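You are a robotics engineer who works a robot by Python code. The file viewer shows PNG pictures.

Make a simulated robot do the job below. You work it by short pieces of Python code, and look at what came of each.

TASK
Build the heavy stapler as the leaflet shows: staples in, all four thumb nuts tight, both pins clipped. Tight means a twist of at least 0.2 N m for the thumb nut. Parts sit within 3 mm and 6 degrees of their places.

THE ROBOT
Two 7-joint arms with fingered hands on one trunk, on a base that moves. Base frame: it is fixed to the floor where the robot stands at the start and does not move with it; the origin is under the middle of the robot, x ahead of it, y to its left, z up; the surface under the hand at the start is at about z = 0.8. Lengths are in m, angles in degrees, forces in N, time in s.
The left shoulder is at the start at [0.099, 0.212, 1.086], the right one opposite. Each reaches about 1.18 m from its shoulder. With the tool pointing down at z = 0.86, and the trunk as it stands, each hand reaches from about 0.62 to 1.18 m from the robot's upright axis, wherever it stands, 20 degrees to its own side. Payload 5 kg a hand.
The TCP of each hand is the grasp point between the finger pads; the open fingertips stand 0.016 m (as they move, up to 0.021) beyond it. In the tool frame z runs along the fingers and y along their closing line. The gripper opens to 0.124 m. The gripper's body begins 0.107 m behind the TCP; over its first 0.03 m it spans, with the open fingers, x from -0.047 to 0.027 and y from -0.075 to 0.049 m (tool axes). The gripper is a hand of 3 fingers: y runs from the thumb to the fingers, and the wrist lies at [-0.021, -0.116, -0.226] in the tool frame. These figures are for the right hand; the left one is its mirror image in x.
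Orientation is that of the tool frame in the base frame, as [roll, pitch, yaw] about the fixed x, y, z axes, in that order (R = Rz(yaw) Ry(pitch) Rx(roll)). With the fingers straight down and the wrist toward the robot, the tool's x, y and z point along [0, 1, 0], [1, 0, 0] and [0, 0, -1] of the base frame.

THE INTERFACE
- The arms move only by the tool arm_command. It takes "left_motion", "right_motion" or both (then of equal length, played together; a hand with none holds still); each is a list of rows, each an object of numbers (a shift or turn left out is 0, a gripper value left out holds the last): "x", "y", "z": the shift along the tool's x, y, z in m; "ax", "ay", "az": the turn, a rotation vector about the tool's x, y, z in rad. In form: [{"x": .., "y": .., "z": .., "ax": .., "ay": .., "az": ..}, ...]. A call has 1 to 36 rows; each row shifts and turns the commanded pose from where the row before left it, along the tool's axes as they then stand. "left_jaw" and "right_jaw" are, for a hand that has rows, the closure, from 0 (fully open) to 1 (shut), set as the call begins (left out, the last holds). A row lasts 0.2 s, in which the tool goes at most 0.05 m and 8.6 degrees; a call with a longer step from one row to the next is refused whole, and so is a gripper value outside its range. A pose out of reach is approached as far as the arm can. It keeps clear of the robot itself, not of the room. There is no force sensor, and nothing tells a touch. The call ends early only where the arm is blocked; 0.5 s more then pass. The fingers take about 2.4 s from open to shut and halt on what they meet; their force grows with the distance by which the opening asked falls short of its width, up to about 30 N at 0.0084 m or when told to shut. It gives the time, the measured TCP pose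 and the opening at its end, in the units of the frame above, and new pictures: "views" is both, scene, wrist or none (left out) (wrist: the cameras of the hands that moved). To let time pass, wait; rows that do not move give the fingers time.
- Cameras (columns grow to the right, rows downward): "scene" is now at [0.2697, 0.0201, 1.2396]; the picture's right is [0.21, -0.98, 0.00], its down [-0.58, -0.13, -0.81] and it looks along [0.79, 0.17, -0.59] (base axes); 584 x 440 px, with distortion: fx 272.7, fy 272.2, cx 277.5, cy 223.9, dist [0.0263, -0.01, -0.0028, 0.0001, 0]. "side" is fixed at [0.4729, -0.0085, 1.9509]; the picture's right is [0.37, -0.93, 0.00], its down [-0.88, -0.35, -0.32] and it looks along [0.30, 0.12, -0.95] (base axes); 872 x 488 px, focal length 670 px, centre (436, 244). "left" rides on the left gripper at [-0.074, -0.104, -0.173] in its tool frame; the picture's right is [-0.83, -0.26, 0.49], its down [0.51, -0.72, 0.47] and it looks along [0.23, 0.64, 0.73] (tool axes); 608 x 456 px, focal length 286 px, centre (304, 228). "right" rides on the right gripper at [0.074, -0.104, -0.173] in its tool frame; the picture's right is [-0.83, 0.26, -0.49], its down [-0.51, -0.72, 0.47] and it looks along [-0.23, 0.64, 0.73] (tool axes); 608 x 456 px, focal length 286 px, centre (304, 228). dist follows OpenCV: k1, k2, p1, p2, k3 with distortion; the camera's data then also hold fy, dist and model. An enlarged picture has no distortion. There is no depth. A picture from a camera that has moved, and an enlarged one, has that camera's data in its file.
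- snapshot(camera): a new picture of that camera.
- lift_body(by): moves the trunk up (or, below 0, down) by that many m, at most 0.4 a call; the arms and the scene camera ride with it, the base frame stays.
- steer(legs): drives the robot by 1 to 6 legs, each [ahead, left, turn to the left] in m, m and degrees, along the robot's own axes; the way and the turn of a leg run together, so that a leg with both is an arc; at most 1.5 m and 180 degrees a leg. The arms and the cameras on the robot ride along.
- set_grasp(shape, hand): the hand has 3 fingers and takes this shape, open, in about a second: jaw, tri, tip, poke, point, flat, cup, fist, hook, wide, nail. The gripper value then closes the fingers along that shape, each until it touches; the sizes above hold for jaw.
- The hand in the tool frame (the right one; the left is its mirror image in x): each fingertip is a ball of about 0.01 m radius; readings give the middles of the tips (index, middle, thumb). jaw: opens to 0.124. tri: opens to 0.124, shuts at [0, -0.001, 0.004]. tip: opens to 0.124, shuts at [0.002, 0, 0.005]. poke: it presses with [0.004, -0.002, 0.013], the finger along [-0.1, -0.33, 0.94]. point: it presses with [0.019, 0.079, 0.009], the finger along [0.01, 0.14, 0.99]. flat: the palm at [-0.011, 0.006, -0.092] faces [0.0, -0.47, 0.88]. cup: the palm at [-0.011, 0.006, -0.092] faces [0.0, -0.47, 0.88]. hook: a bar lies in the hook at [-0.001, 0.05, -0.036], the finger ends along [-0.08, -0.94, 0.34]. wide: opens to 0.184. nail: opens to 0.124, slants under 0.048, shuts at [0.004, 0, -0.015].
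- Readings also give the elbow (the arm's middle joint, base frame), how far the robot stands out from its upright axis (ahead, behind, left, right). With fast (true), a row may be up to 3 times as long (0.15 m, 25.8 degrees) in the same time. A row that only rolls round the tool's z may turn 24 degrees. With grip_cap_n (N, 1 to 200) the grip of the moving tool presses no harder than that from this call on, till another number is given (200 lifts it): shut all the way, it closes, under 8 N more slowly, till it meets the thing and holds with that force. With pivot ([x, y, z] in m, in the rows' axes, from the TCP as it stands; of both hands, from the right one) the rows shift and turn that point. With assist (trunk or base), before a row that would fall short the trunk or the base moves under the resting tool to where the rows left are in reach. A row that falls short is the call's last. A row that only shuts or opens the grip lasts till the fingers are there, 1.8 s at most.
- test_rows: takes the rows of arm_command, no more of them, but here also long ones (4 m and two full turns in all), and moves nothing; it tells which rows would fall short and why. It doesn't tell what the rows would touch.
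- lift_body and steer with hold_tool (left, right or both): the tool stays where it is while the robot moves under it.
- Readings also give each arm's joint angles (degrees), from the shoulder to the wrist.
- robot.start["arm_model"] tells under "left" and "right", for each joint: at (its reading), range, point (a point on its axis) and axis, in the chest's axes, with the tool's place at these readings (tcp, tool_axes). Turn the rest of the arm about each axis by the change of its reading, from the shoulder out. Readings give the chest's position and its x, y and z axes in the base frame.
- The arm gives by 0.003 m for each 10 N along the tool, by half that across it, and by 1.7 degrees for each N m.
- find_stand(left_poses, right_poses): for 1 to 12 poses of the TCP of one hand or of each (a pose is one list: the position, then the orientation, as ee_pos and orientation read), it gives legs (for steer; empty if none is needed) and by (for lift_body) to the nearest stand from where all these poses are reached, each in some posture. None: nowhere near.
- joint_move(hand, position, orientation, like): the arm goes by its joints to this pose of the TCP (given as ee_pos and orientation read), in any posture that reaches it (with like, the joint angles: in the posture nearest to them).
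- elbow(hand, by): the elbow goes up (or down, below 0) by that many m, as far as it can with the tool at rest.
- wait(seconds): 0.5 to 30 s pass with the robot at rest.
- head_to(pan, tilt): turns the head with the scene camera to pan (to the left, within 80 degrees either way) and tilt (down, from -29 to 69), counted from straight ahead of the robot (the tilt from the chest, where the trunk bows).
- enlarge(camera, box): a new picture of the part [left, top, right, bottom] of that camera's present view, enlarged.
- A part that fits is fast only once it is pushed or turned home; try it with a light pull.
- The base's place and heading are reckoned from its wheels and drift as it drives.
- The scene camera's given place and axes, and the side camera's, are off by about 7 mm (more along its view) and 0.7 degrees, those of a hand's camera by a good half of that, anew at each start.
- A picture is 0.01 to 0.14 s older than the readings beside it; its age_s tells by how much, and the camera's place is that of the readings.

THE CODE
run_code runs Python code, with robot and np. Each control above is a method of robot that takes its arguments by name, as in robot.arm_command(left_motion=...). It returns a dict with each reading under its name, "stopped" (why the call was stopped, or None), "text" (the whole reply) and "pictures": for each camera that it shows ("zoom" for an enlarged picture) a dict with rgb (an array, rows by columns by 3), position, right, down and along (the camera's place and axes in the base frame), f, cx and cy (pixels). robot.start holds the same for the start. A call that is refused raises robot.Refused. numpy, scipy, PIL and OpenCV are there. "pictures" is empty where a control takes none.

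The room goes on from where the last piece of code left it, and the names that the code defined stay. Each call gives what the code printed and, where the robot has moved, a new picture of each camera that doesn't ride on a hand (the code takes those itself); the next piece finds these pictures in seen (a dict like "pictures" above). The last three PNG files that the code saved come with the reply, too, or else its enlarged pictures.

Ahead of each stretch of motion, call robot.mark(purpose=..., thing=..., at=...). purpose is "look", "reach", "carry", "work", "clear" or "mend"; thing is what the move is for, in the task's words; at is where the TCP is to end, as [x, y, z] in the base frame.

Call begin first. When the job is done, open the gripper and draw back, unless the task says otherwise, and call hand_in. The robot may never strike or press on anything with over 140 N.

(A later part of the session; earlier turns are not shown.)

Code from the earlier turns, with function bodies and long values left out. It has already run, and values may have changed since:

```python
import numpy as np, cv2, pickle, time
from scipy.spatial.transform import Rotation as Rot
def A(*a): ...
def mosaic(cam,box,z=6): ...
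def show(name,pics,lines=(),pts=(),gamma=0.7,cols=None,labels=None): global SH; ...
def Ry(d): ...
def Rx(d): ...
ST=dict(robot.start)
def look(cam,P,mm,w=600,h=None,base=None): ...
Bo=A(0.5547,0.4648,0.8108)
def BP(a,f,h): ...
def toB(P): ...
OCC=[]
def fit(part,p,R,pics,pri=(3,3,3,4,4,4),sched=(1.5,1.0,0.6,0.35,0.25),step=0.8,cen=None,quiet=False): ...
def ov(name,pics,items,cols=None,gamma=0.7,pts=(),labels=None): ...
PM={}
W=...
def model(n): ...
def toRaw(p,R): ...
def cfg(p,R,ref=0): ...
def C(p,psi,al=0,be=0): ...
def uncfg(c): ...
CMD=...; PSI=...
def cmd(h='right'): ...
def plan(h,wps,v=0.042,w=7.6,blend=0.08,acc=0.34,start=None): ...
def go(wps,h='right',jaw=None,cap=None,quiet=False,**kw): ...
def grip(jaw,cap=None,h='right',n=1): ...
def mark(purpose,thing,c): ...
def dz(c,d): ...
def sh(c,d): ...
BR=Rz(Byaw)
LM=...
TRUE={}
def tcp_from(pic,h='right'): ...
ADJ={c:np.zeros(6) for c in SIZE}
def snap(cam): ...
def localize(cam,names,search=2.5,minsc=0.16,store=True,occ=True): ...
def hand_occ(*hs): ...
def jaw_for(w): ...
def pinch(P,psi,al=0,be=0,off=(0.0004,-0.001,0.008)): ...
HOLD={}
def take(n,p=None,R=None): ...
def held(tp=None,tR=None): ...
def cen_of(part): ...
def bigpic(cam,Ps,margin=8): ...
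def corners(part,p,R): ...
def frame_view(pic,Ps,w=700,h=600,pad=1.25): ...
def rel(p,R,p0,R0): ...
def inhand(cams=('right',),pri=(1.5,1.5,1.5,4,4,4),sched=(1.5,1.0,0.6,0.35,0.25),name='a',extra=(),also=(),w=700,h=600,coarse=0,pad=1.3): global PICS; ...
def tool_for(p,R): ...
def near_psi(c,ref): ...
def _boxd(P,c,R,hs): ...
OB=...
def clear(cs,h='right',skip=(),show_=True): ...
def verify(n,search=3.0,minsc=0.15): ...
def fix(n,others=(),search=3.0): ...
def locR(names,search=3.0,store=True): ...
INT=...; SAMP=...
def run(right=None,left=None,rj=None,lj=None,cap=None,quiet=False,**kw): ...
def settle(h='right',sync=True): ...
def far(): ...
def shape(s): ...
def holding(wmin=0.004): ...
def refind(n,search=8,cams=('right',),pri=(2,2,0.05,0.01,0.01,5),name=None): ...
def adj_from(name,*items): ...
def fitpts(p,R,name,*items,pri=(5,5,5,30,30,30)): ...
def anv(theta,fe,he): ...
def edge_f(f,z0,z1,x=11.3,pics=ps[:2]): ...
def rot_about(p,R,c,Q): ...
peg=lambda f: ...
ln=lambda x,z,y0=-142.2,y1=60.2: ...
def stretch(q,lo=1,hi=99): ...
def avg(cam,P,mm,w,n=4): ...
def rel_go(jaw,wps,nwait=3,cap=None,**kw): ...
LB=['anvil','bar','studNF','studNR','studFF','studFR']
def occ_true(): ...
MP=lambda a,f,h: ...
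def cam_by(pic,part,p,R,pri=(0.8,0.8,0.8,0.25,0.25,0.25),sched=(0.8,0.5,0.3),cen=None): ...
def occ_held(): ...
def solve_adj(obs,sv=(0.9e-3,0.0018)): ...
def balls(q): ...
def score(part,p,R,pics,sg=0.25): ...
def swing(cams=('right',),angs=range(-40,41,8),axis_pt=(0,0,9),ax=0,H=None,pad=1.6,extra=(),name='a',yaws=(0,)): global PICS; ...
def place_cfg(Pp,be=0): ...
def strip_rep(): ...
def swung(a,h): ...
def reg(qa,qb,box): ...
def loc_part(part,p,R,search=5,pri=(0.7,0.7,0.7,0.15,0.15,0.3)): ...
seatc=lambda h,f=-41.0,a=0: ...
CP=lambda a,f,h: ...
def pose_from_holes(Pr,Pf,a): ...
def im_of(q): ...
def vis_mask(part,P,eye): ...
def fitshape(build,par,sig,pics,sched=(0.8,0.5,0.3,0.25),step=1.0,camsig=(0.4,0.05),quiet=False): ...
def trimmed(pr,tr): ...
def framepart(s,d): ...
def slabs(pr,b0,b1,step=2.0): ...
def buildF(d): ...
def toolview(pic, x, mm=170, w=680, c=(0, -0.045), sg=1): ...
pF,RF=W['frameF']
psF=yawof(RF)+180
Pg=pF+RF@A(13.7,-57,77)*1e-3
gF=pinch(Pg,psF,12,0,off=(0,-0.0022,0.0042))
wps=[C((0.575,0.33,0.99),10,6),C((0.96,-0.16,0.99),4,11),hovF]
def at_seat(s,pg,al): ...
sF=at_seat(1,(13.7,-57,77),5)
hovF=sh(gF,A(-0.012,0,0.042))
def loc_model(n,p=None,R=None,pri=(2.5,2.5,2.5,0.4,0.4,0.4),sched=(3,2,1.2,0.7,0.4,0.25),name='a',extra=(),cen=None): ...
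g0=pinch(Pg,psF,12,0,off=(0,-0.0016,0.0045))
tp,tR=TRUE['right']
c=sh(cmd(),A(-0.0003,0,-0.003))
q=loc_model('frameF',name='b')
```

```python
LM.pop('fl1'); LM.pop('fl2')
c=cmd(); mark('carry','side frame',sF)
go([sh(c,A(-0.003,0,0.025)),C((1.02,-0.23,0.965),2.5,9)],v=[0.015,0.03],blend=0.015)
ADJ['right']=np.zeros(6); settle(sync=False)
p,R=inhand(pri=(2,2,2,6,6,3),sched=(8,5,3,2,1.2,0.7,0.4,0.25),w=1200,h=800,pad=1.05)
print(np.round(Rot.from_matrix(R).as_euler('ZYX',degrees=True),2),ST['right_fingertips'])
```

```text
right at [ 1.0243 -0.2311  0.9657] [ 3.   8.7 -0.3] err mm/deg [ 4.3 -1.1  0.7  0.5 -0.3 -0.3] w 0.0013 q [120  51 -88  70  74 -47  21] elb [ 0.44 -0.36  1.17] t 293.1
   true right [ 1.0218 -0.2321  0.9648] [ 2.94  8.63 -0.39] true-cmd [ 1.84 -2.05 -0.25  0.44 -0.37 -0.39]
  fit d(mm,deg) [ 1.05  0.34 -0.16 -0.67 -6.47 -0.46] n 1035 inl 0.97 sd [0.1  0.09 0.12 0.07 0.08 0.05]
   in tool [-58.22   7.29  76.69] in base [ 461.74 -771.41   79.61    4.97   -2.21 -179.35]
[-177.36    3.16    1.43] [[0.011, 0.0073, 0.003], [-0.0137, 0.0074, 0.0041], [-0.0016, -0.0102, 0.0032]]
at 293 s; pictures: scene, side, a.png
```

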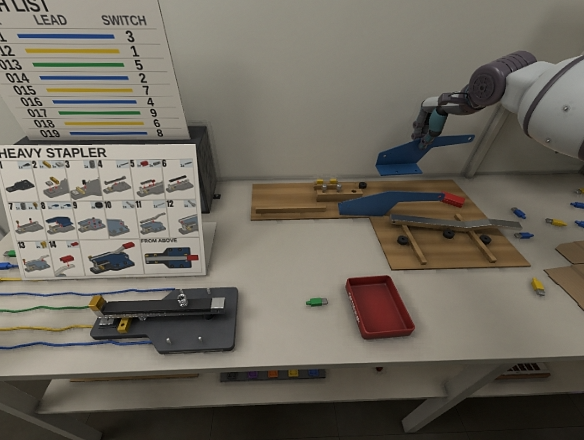

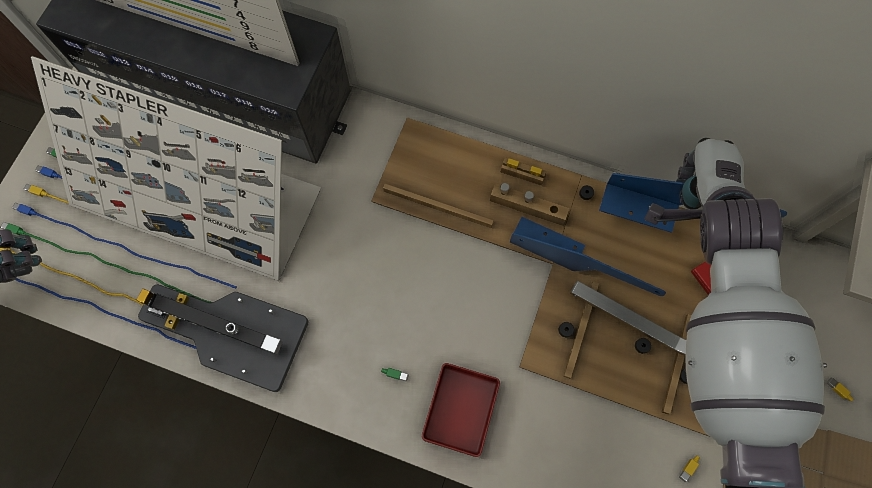

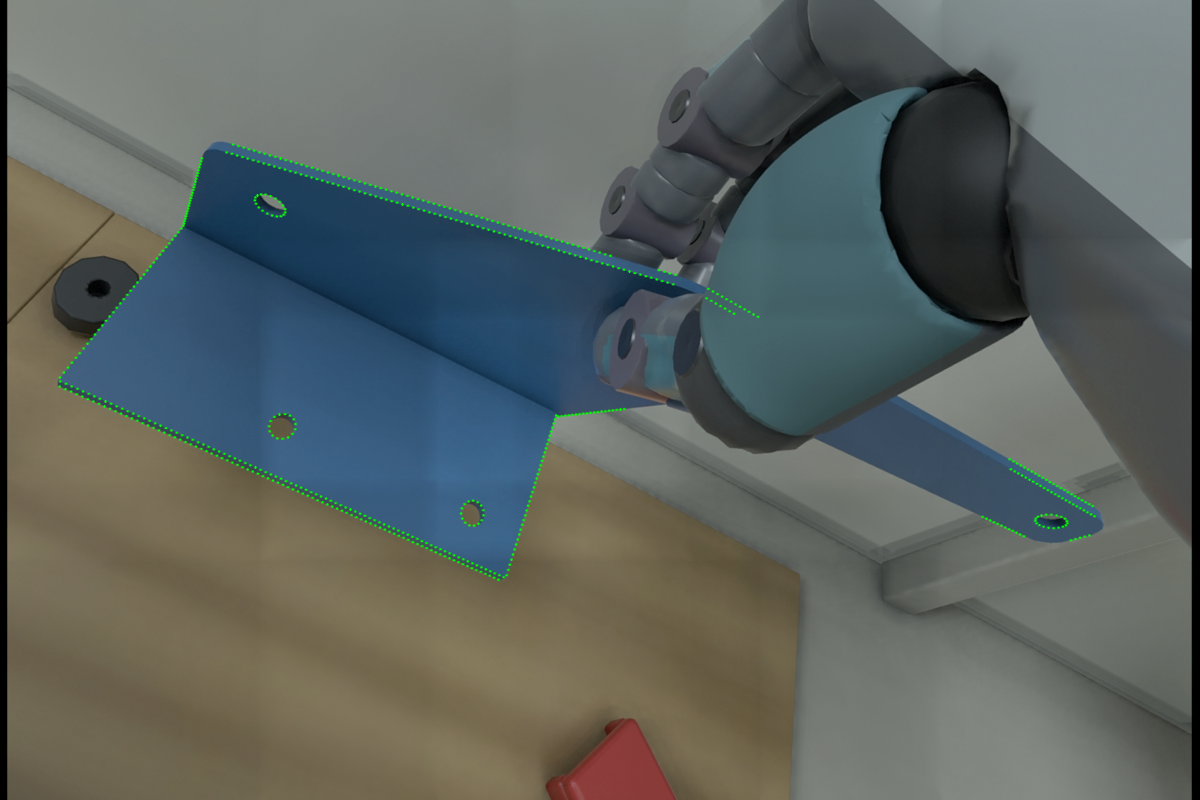

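```python
def held_clear(cs,skip=(),step=6):
    part=model(HOLD['n']); P=[]
    for l in part.L:
        for a,b in zip(l[:-1],l[1:]):
            n=max(1,int(np.linalg.norm(b-a)/step)); P+=[a+(b-a)*t for t in np.arange(n)/n]
    P=np.array(P)*1e-3; best={}
    for k,c in enumerate(cs):
        p,R=held(*uncfg(c)); X=P@R.T+p
        for n,o in OB.items():
            if n in skip: continue
            d=float(_boxd(X,*o).min())
            if d<best.get(n,(9,))[0]: best[n]=(round(d,3),k)
    print('   held clear',{n:b for n,b in best.items() if b[0]<0.1})
OB['magazine']=(BP(0.5,-46,46),BR,A(0.0115,0.12,0.023))
print({n:np.round(toB(LM[n][1]),2) for n in ('studFF','studFR','studNF','studNR')})
def frame_pose(s,da=0,dh=0,tilt=0,df=0,pitch=0):
    R=BR@Ry(s*tilt)@Rx(pitch); piv=A(s*54,-94,0)
    return BP(s*54+0.15+s*da,-94+0.1+df,dh)-R@piv*1e-3,R
far()
hv=near_psi(tool_for(*frame_pose(1,8,26,2)),182); hi=near_psi(tool_for(*frame_pose(1,12,90,2,df=-30)),182); print(hv,hi)
w2=[C((0.96,-0.19,1.0),8,7),C((0.84,-0.07,1.0),48,6),C((0.625,0.2,1.0),168,6),hi,hv]
cs=plan('right',w2,blend=[0.05,0.1,0.1,0.03],v=[0.036,0.036,0.036,0.036,0.02],w=7.0); clear(cs); held_clear(cs); print(len(cs))
```

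```text
{'studFF': array([ 54.15, -64.9 ,   0.  ]), 'studFR': array([  54.15, -122.9 ,    0.  ]), 'studNF': array([-53.85, -64.9 ,   0.  ]), 'studNR': array([ -53.85, -122.9 ,    0.  ])}
[  0.5824   0.4091   0.9148 182.1928   7.4677   1.055 ] [  0.5874   0.3793   0.9788 182.1928   7.4677   1.055 ]
   clear {'leaflet': (0.052, 'hand0', 34), 'wall': (0.024, 'hand6', 0), 'magazine': (0.017, 'tip', 34)} q [ 113    0  -84   78  124 -104  -98] ikerr 0.0
   held clear {'leaflet': (0.052, 34), 'wall': (0.076, 0), 'table': (0.042, 34), 'nearframe': (0.029, 3), 'tray': (0.097, 23), 'magazine': (0.008, 34)}
35
at 293 s; pictures: none, as the robot has not moved
```

```python
run(right=cs)
def meas_frame(s,cams=('right',),names=('studFF','studFR','post','magR','magF'),search=4,name='a',sched=(2,1.2,0.7,0.4,0.25)):
    locR(list(names),search=search); settle()
    p,R=inhand(cams=cams,pri=(1,1,1,2,2,1),sched=sched,w=1200,h=800,pad=1.05,name=name)
    for f in(-65,-123): print('   hole',f,np.round(toB(p+R@A(s*54,f,0)*1e-3)-A(s*54+0.15,f+0.1,0),2))
    print('   heel',np.round(toB(p+R@A(s*12.2,-50,0)*1e-3),2),np.round(toB(p+R@A(s*12.2,-175,0)*1e-3),2),'nose',np.round(toB(p+R@A(s*12.2,83,78)*1e-3),2))
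    return p,R
qq=snap('right'); show('b',[mosaic('right',[0,0,608,456],2)],pts=[LM[n][1] for n in('studFF','studFR')])
```

```text
right at [0.583  0.4074 0.9136] [181.9   7.4   0.9] err mm/deg [ 0.7 -1.7 -1.2 -0.3 -0.  -0.2] w 0.0005 q [ 113    1  -87   78  126 -102 -100] elb [0.59 0.02 1.12] t 300.6
at 301 s; pictures: scene, side, b.png
```

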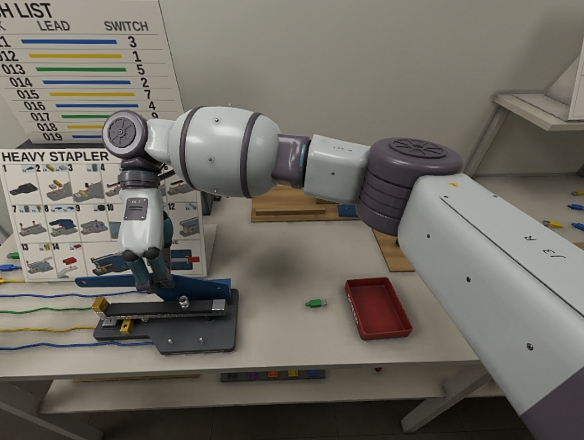

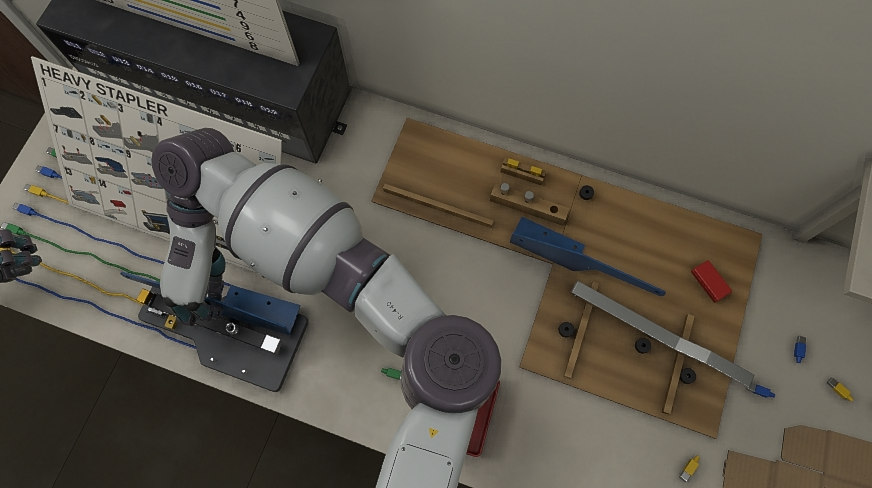

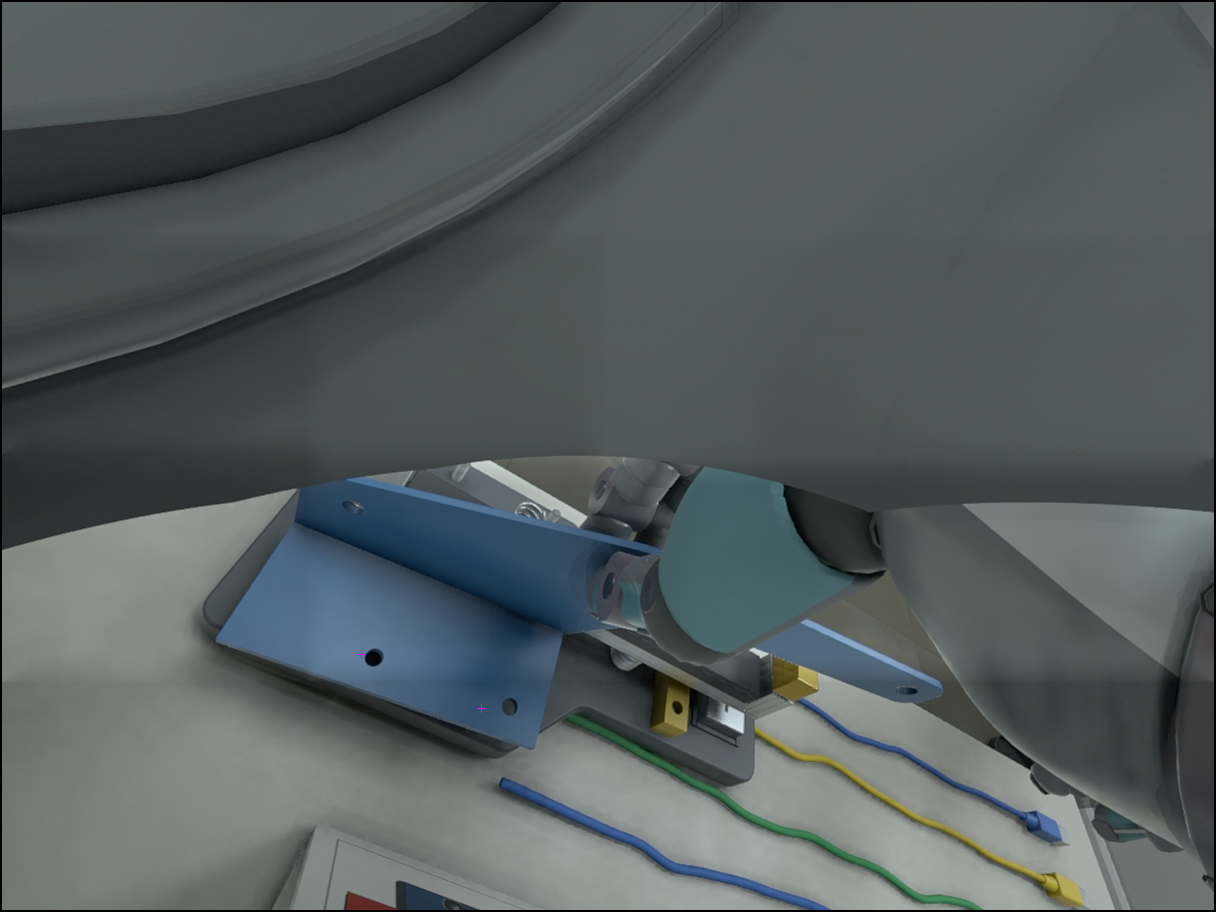

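```python
print(LB)
LM['driver']=(PM['driver'],*W['driver'])
ADJ['right']=np.zeros(6); TRUE['right']=tcp_from(snap('right')); occ_true()
pl=[];lb=[]
for cam,names,se in (('side',['studNF','studNR','magR','bar','anvil'],2.5),('scene',['studNF','studNR','magR','magF','bar','anvil'],3.5),('left',['studNF','studNR','magR','magF','bar','anvil'],4.5),('right',['bar','anvil','magF','studNR'],4)):
    a,b=localize(cam,names,search=se,store=False,occ=False); pl+=a; lb+=b
ov('b',pl,[LM[n] for n in LM if n in('studNF','studNR','magR','magF','bar','anvil')],cols=7,labels=lb)
settle(sync=False)
p,R=inhand(cams=('side','scene','left','right'),pri=(2,2,2,2,2,1),sched=(2,1.2,0.7,0.4,0.25),w=500,h=500,pad=1.05)
def rep_frame(s,p,R):
    for f in(-65,-123): print('   hole',f,np.round(toB(p+R@A(s*54,f,0)*1e-3)-A(s*54+0.15,f+0.1,0),2))
    print('   heel',np.round(toB(p+R@A(s*12.2,-50,0)*1e-3),2),np.round(toB(p+R@A(s*12.2,-175,0)*1e-3),2),'nose',np.round(toB(p+R@A(s*12.2,83,78)*1e-3),2))
rep_frame(1,p,R)
ov('a',[frame_view(q,corners(PM['frameF'],p,R),800,560,1.05) for q in PICS],[(PM['frameF'],p,R)],cols=2)
```

```text
['anvil', 'bar', 'studNF', 'studNR', 'studFF', 'studFR']
   side  studNF(-0.17,0.23|0.45) studNR(-0.09,0.29|0.51) magR(-0.45,0.62|0.44) x-anvil(-2.50,-1.12|0.36)
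   adj side [ 0.3  -0.33 -0.36] [ 0.02 -0.01 -0.04] res {'studNF': 0.07, 'studNR': 0.14, 'magR': 0.34}
   scene  studNF(-0.06,-0.01|0.40) studNR(-0.09,0.04|0.42) magR(-0.36,0.49|0.47) magF(0.23,-0.33|0.25) bar(0.15,-0.27|0.27) anvil(0.20,-0.38|0.28)
   adj scene [ 0.22 -0.63 -0.53] [ 0.01 -0.04 -0.13] res {'studNF': 0.06, 'studNR': 0.11, 'magR': 0.37, 'magF': 0.03, 'bar': 0.04, 'anvil': 0.05}
   left  studNF(-0.27,0.75|0.28) studNR(-0.36,0.64|0.28) magR(-2.13,0.67|0.29) magF(-2.23,0.85|0.28) bar(-2.86,1.15|0.23) anvil(-2.25,0.21|0.30)
   adj left [ 2.33 -0.96  0.39] [-0.03  0.01 -0.01] res {'studNF': 1.83, 'studNR': 1.72, 'magR': 0.01, 'magF': 0.06, 'bar': 0.74, 'anvil': 0.61}
   right  studNR(-0.75,-1.94|0.47)
   adj right [0.5  1.37 0.09] [-0.09  0.04 -0.02] res {'studNR': 0.02}
   true right [0.5836 0.4094 0.9138] [181.95   7.43   0.75] true-cmd [ 1.26  0.28 -1.06 -0.25 -0.04 -0.31]
  fit d(mm,deg) [1.26 1.41 0.94 0.52 1.85 1.65] n 1967 inl 0.43 sd [0.03 0.05 0.04 0.03 0.05 0.02]
   in tool [-59.72  10.    74.91] in base [ 7.33  2.35 29.22  0.86  3.79  1.37]
   hole -65 [ 8.57  3.6  24.62]
   hole -123 [ 9.93  3.62 23.71]
   heel [ 20.67 -47.33  27.62] [  23.6  -172.28   25.65] nose [ 22.73  84.51 107.54]
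at 301 s; pictures: b.png, a.png
```

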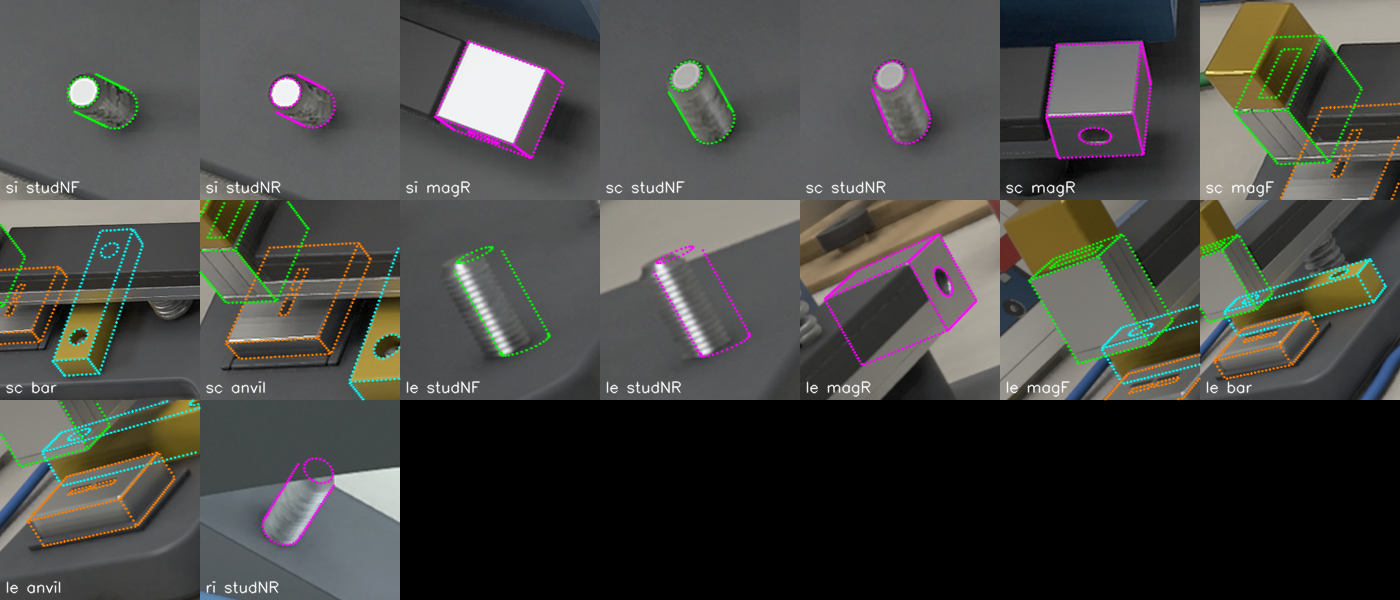

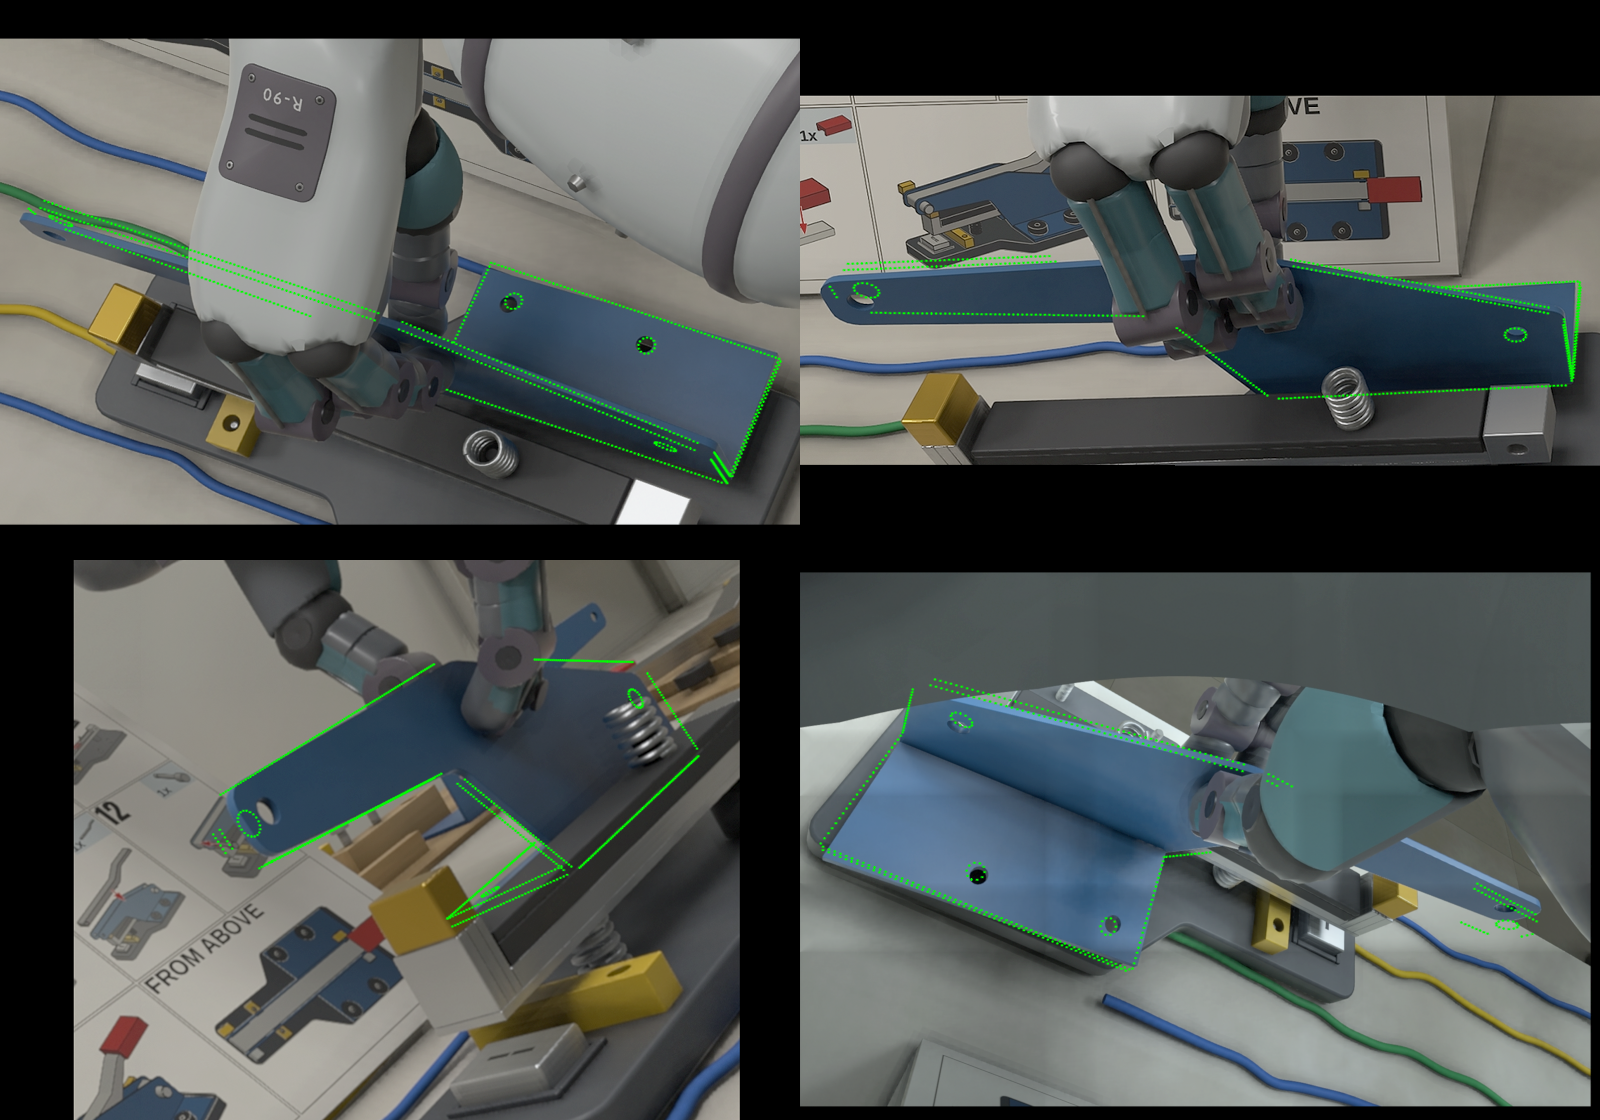

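```python
ADJ['left']=np.zeros(6); localize('left',['magR','magF','anvil'],search=4.5,store=False,occ=False)
p,R=inhand(cams=('side','scene','left','right'),pri=(4,4,4,6,6,6),sched=(8,6,4,3,2,1.2,0.7,0.4,0.25),w=500,h=500,pad=1.05)
rep_frame(1,p,R)
ov('a',[frame_view(q,corners(PM['frameF'],p,R),800,560,1.05) for q in PICS],[(PM['frameF'],p,R)],cols=2)
tp,tR=TRUE['right']; print(ST['right_fingertips'],'tips in frame',np.round((np.array(ST['right_fingertips'])@tR.T+tp-p)@R*1e3,1))
show('b',[look(c,tp,90,520) for c in('scene','left','right')])
```

```text
left  magR(-2.13,0.67|0.28) magF(-2.23,0.85|0.29) anvil(-2.26,0.21|0.30)
   adj left [ 1.81 -0.28 -0.67] [-0.03  0.01 -0.07] res {'magR': 0.06, 'magF': 0.5, 'anvil': 0.12}
  fit d(mm,deg) [-0.7  -0.34 -1.18  0.69  1.09  2.23] n 3555 inl 0.68 sd [0.02 0.03 0.03 0.02 0.03 0.01]
   in tool [-59.44  14.15  75.52] in base [ 3.13  2.07 29.15  1.52  4.86  3.62]
   hole -65 [ 6.7   5.58 22.72]
   hole -123 [10.29  5.72 21.03]
   heel [ 18.36 -47.03  26.67] [  26.09 -171.74   23.01] nose [ 16.8   83.79 108.25]
[[0.011, 0.0073, 0.003], [-0.0109, 0.0078, 0.004], [-0.0014, -0.0091, 0.0028]] tips in frame [[  5.6 -68.2  74.7]
 [  6.5 -46.4  72.9]
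 [ 22.8 -57.   73.7]]
at 301 s; pictures: a.png, b.png
```

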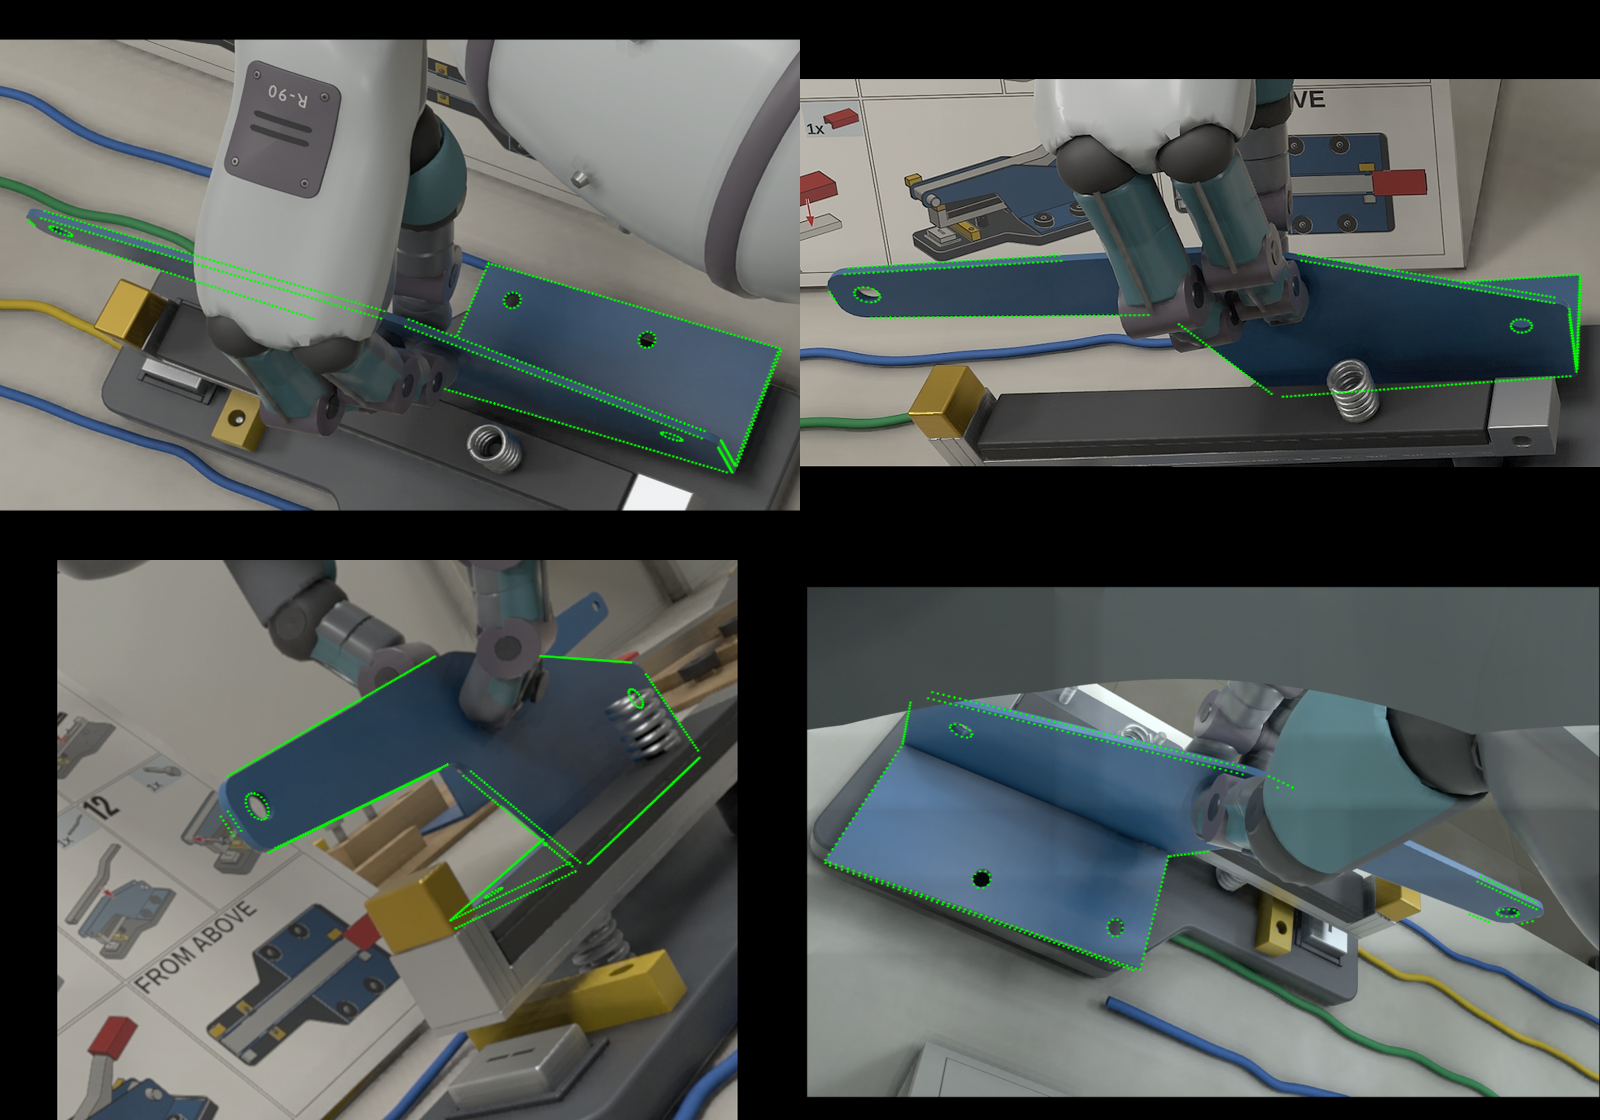

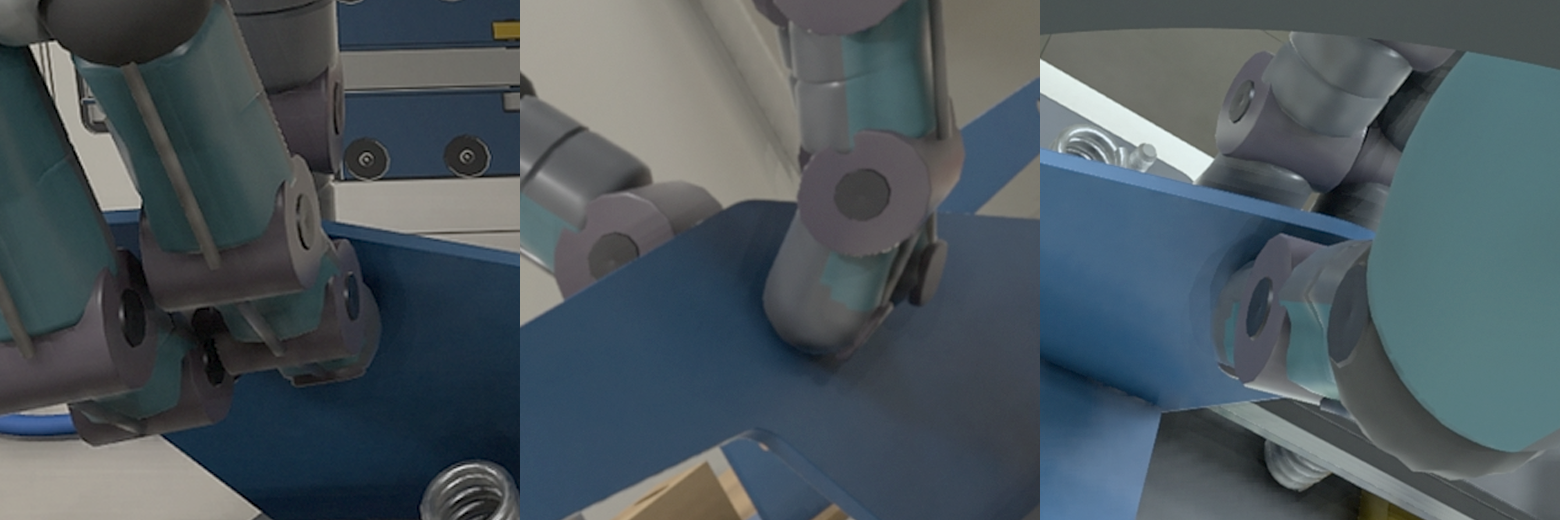

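```python
def occ_hand2():
    occ_true(); p,R=TRUE['right']
    for t,r_ in (((-0.005,0.02,-0.09),0.04),((-0.005,-0.01,-0.105),0.042),((-0.005,-0.04,-0.125),0.042),((0.012,0.04,-0.035),0.017),((-0.014,0.04,-0.035),0.017),((0.012,0.04,-0.065),0.018),((-0.014,0.04,-0.065),0.018),((0.012,0.024,-0.006),0.015),((-0.014,0.024,-0.006),0.015)): OCC.append((p+R@A(*t),r_))
def occ_mag():
    for f in np.arange(-160,75,9): OCC.append((BP(0.5,f,35),0.014))
    OCC.append((BP(0.5,-90.5,55),0.011)); OCC.append((BP(0.5,-90.5,64),0.011)); OCC.append((BP(0,66.7,60),0.015))
occ_hand2(); occ_mag()
part=PM['frameF']; cen=A(14,-57,75)
for sub in ([0,1,2,3],[0,1],[3],[0,1,2]):
    p2,R2=fit(part,p,R,[PICS[i] for i in sub],pri=(3,3,3,4,4,4),sched=(3,2,2,1.2,1.2,0.7,0.4,0.25),cen=cen); print(sub,rel(p2,R2,Bo,BR)); rep_frame(1,p2,R2)
    if len(sub)==4: pA,RA=p2,R2
ov('a',[frame_view(q,corners(PM['frameF'],p,R),800,560,1.05) for q in PICS],[(PM['frameF'],pA,RA)],cols=2)
```

```text
fit d(mm,deg) [-0.01  0.03  0.02 -0.02  0.01 -0.01] n 3352 inl 0.67 sd [0.02 0.03 0.03 0.02 0.03 0.01]
[0, 1, 2, 3] [ 3.13  2.07 29.16  1.5   4.87  3.61]
   hole -65 [ 6.69  5.58 22.75]
   hole -123 [10.27  5.71 21.07]
   heel [ 18.35 -47.03  26.69] [  26.06 -171.74   23.08] nose [ 16.81  83.82 108.22]
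  fit d(mm,deg) [ 0.1  -0.21 -0.2   0.15  0.02  0.06] n 2109 inl 0.85 sd [0.03 0.05 0.06 0.04 0.03 0.02]
[0, 1] [ 3.15  2.01 29.11  1.67  4.87  3.68]
   hole -65 [ 6.78  5.61 22.51]
   hole -123 [10.43  5.75 20.67]
   heel [ 18.42 -47.06  26.5 ] [  26.28 -171.75   22.52] nose [ 16.75  83.55 108.41]
  fit d(mm,deg) [-0.97 -0.21  0.08  0.14 -0.36  0.01] n 853 inl 0.94 sd [0.19 0.2  0.21 0.15 0.11 0.08]
[3] [ 2.61  2.05 29.21  1.64  4.5   3.64]
   hole -65 [ 6.23  5.59 23.01]
   hole -123 [ 9.84  5.73 21.21]
   heel [ 17.86 -47.04  26.72] [  25.64 -171.74   22.83] nose [ 15.76  83.6  108.58]
  fit d(mm,deg) [ 0.1  -0.16 -0.2   0.1   0.01  0.04] n 2699 inl 0.80 sd [0.02 0.04 0.03 0.02 0.03 0.01]
[0, 1, 2] [ 3.17  2.   29.05  1.62  4.86  3.66]
   hole -65 [ 6.79  5.58 22.51]
   hole -123 [10.42  5.72 20.72]
   heel [ 18.44 -47.08  26.48] [  26.27 -171.77   22.62] nose [ 16.79  83.61 108.28]
at 301 s; pictures: a.png
```

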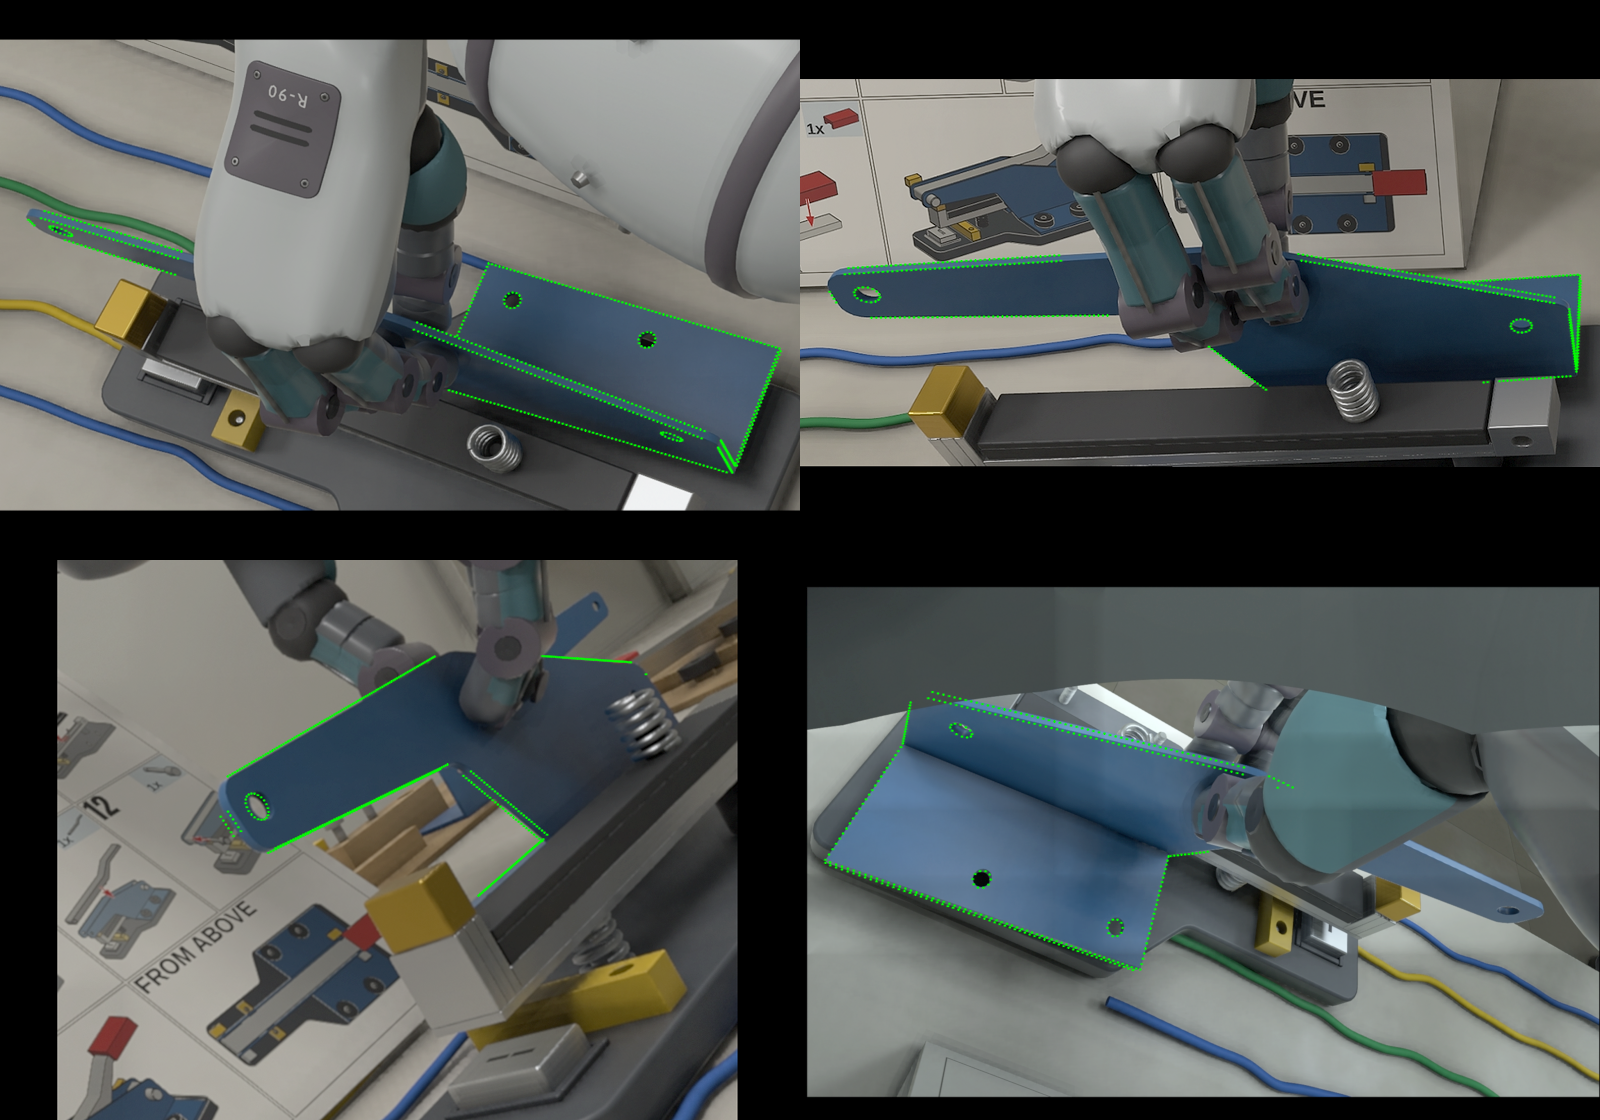

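```python
pA,RA=fit(part,p,R,PICS[:3],pri=(3,3,3,4,4,4),sched=(1.2,0.7,0.4,0.25),cen=cen); take('frameF',pA,RA)
settle()
c=near_psi(tool_for(*frame_pose(1,0.2,19.5,3)),182); print(np.round(c-cmd(),4))
go([c],v=0.006,w=2)
def meas_frame(s,cams=('side','scene','left'),sched=(3,2,1.2,0.7,0.4,0.25),names=None,name='a',adjR=True):
    global PICS
    n=HOLD['n']; part=PM[n]; ADJ['right']=np.zeros(6); TRUE['right']=tcp_from(snap('right')); occ_hand2()
    names=names or {'side':['studNF','studNR','magR'],'scene':['studNF','studNR','magR','magF','bar','anvil'],'left':['magR','magF','anvil']}
    for cam in cams: localize(cam,names[cam],search={'side':2.5,'scene':3.5,'left':4.5}[cam],store=False,occ=False)
    occ_mag(); p,R=held(); cs=corners(part,p,R); cen=A(s*14,-57,75)
    PICS=[bigpic(c,cs) for c in tuple(cams)+('right',)]
    p1,R1=fit(part,p,R,PICS[-1:],pri=(2,2,2,3,3,3),sched=sched,cen=cen); take(n,p1,R1)
    p,R=fit(part,p1,R1,PICS[:-1],pri=(2,2,2,1,1,1),sched=sched,cen=cen)
    tR=R@HOLD['R'].T; TRUE['right']=(p-tR@HOLD['p'],tR); c=cfg(*TRUE['right'],PSI['right'])
    print('   true-cmd',np.round((c-cmd())*A(1e3,1e3,1e3,1,1,1),2),'in tool',np.round(HOLD['p']*1e3,2),'in base',rel(p,R,Bo,BR)); rep_frame(s,p,R)
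    return p,R
def sync():
    CMD['right']=toRaw(*TRUE['right']); SAMP.append([INT['right'],CMD['right']])
p,R=meas_frame(1)
OCC.clear()
vs=[look(c,p+R@A(54,f,2)*1e-3,30,400) for c in('side','right') for f in(-65,-123)]
ov('b',vs,[LM['studFF'],LM['studFR']],cols=4)
ov('a',[frame_view(q,corners(PM['frameF'],p,R),800,500,1.05) for q in PICS[:2]],[(PM['frameF'],p,R)],cols=2)
```

```text
fit d(mm,deg) [ 0.09 -0.15 -0.21  0.09  0.    0.04] n 2698 inl 0.79 sd [0.02 0.04 0.03 0.02 0.03 0.01]
   true right [0.5836 0.4094 0.9138] [181.95   7.43   0.75] true-cmd [ 1.26  0.28 -1.06 -0.25 -0.04 -0.31]
[-0.0088 -0.0013 -0.0043 -3.8047 -1.9175  1.6561]
right at [0.574  0.4069 0.9089] [178.6   5.5   2.8] err mm/deg [-0.8 -1.2 -0.5  0.5  0.   0.4] w 0.0008 q [115   2 -88  81 125 -99 -95] elb [0.59 0.01 1.13] t 301.6
   side  studNF(-0.16,0.23|0.45) studNR(-0.09,0.29|0.51) magR(-0.03,0.11|0.49)
   adj side [-0.18  0.11  0.31] [0.01 0.01 0.02] res {'studNF': 0.05, 'studNR': 0.07, 'magR': 0.09}
   scene  studNF(-0.07,0.02|0.41) studNR(-0.12,0.13|0.41) magR(-0.29,0.46|0.49) magF(0.21,-0.24|0.26) bar(0.15,-0.26|0.27) anvil(0.05,-0.24|0.26)
   adj scene [ 0.13 -0.62 -0.54] [ 0.01 -0.03 -0.13] res {'studNF': 0.06, 'studNR': 0.07, 'magR': 0.26, 'magF': 0.02, 'bar': 0.12, 'anvil': 0.09}
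   left  magR(-2.29,0.63|0.27) magF(-2.32,0.91|0.30) anvil(-2.24,0.16|0.30)
   adj left [ 1.73 -0.17 -0.66] [-0.01  0.02 -0.06] res {'magR': 0.05, 'magF': 0.62, 'anvil': 0.11}
  fit d(mm,deg) [-0.99  0.51  0.31  0.66 -0.31  1.14] n 655 inl 0.95 sd [0.24 0.39 0.29 0.29 0.14 0.11]
  fit d(mm,deg) [1.79 2.36 0.26 0.12 0.35 0.01] n 2626 inl 0.70 sd [0.02 0.04 0.03 0.02 0.03 0.01]
   true-cmd [ 1.02 -0.03 -0.33  0.62  0.35  0.1 ] in tool [-60.27  15.88  74.9 ] in base [-1.31  0.74 22.89  0.53  3.01  1.78]
   hole -65 [ 0.44  2.37 19.41]
   hole -123 [ 2.22  2.4  18.82]
   heel [ 12.41 -48.85  21.75] [  16.25 -173.78   20.49] nose [ 12.42  83.42 100.98]
at 302 s; pictures: scene, side, b.png, a.png
```

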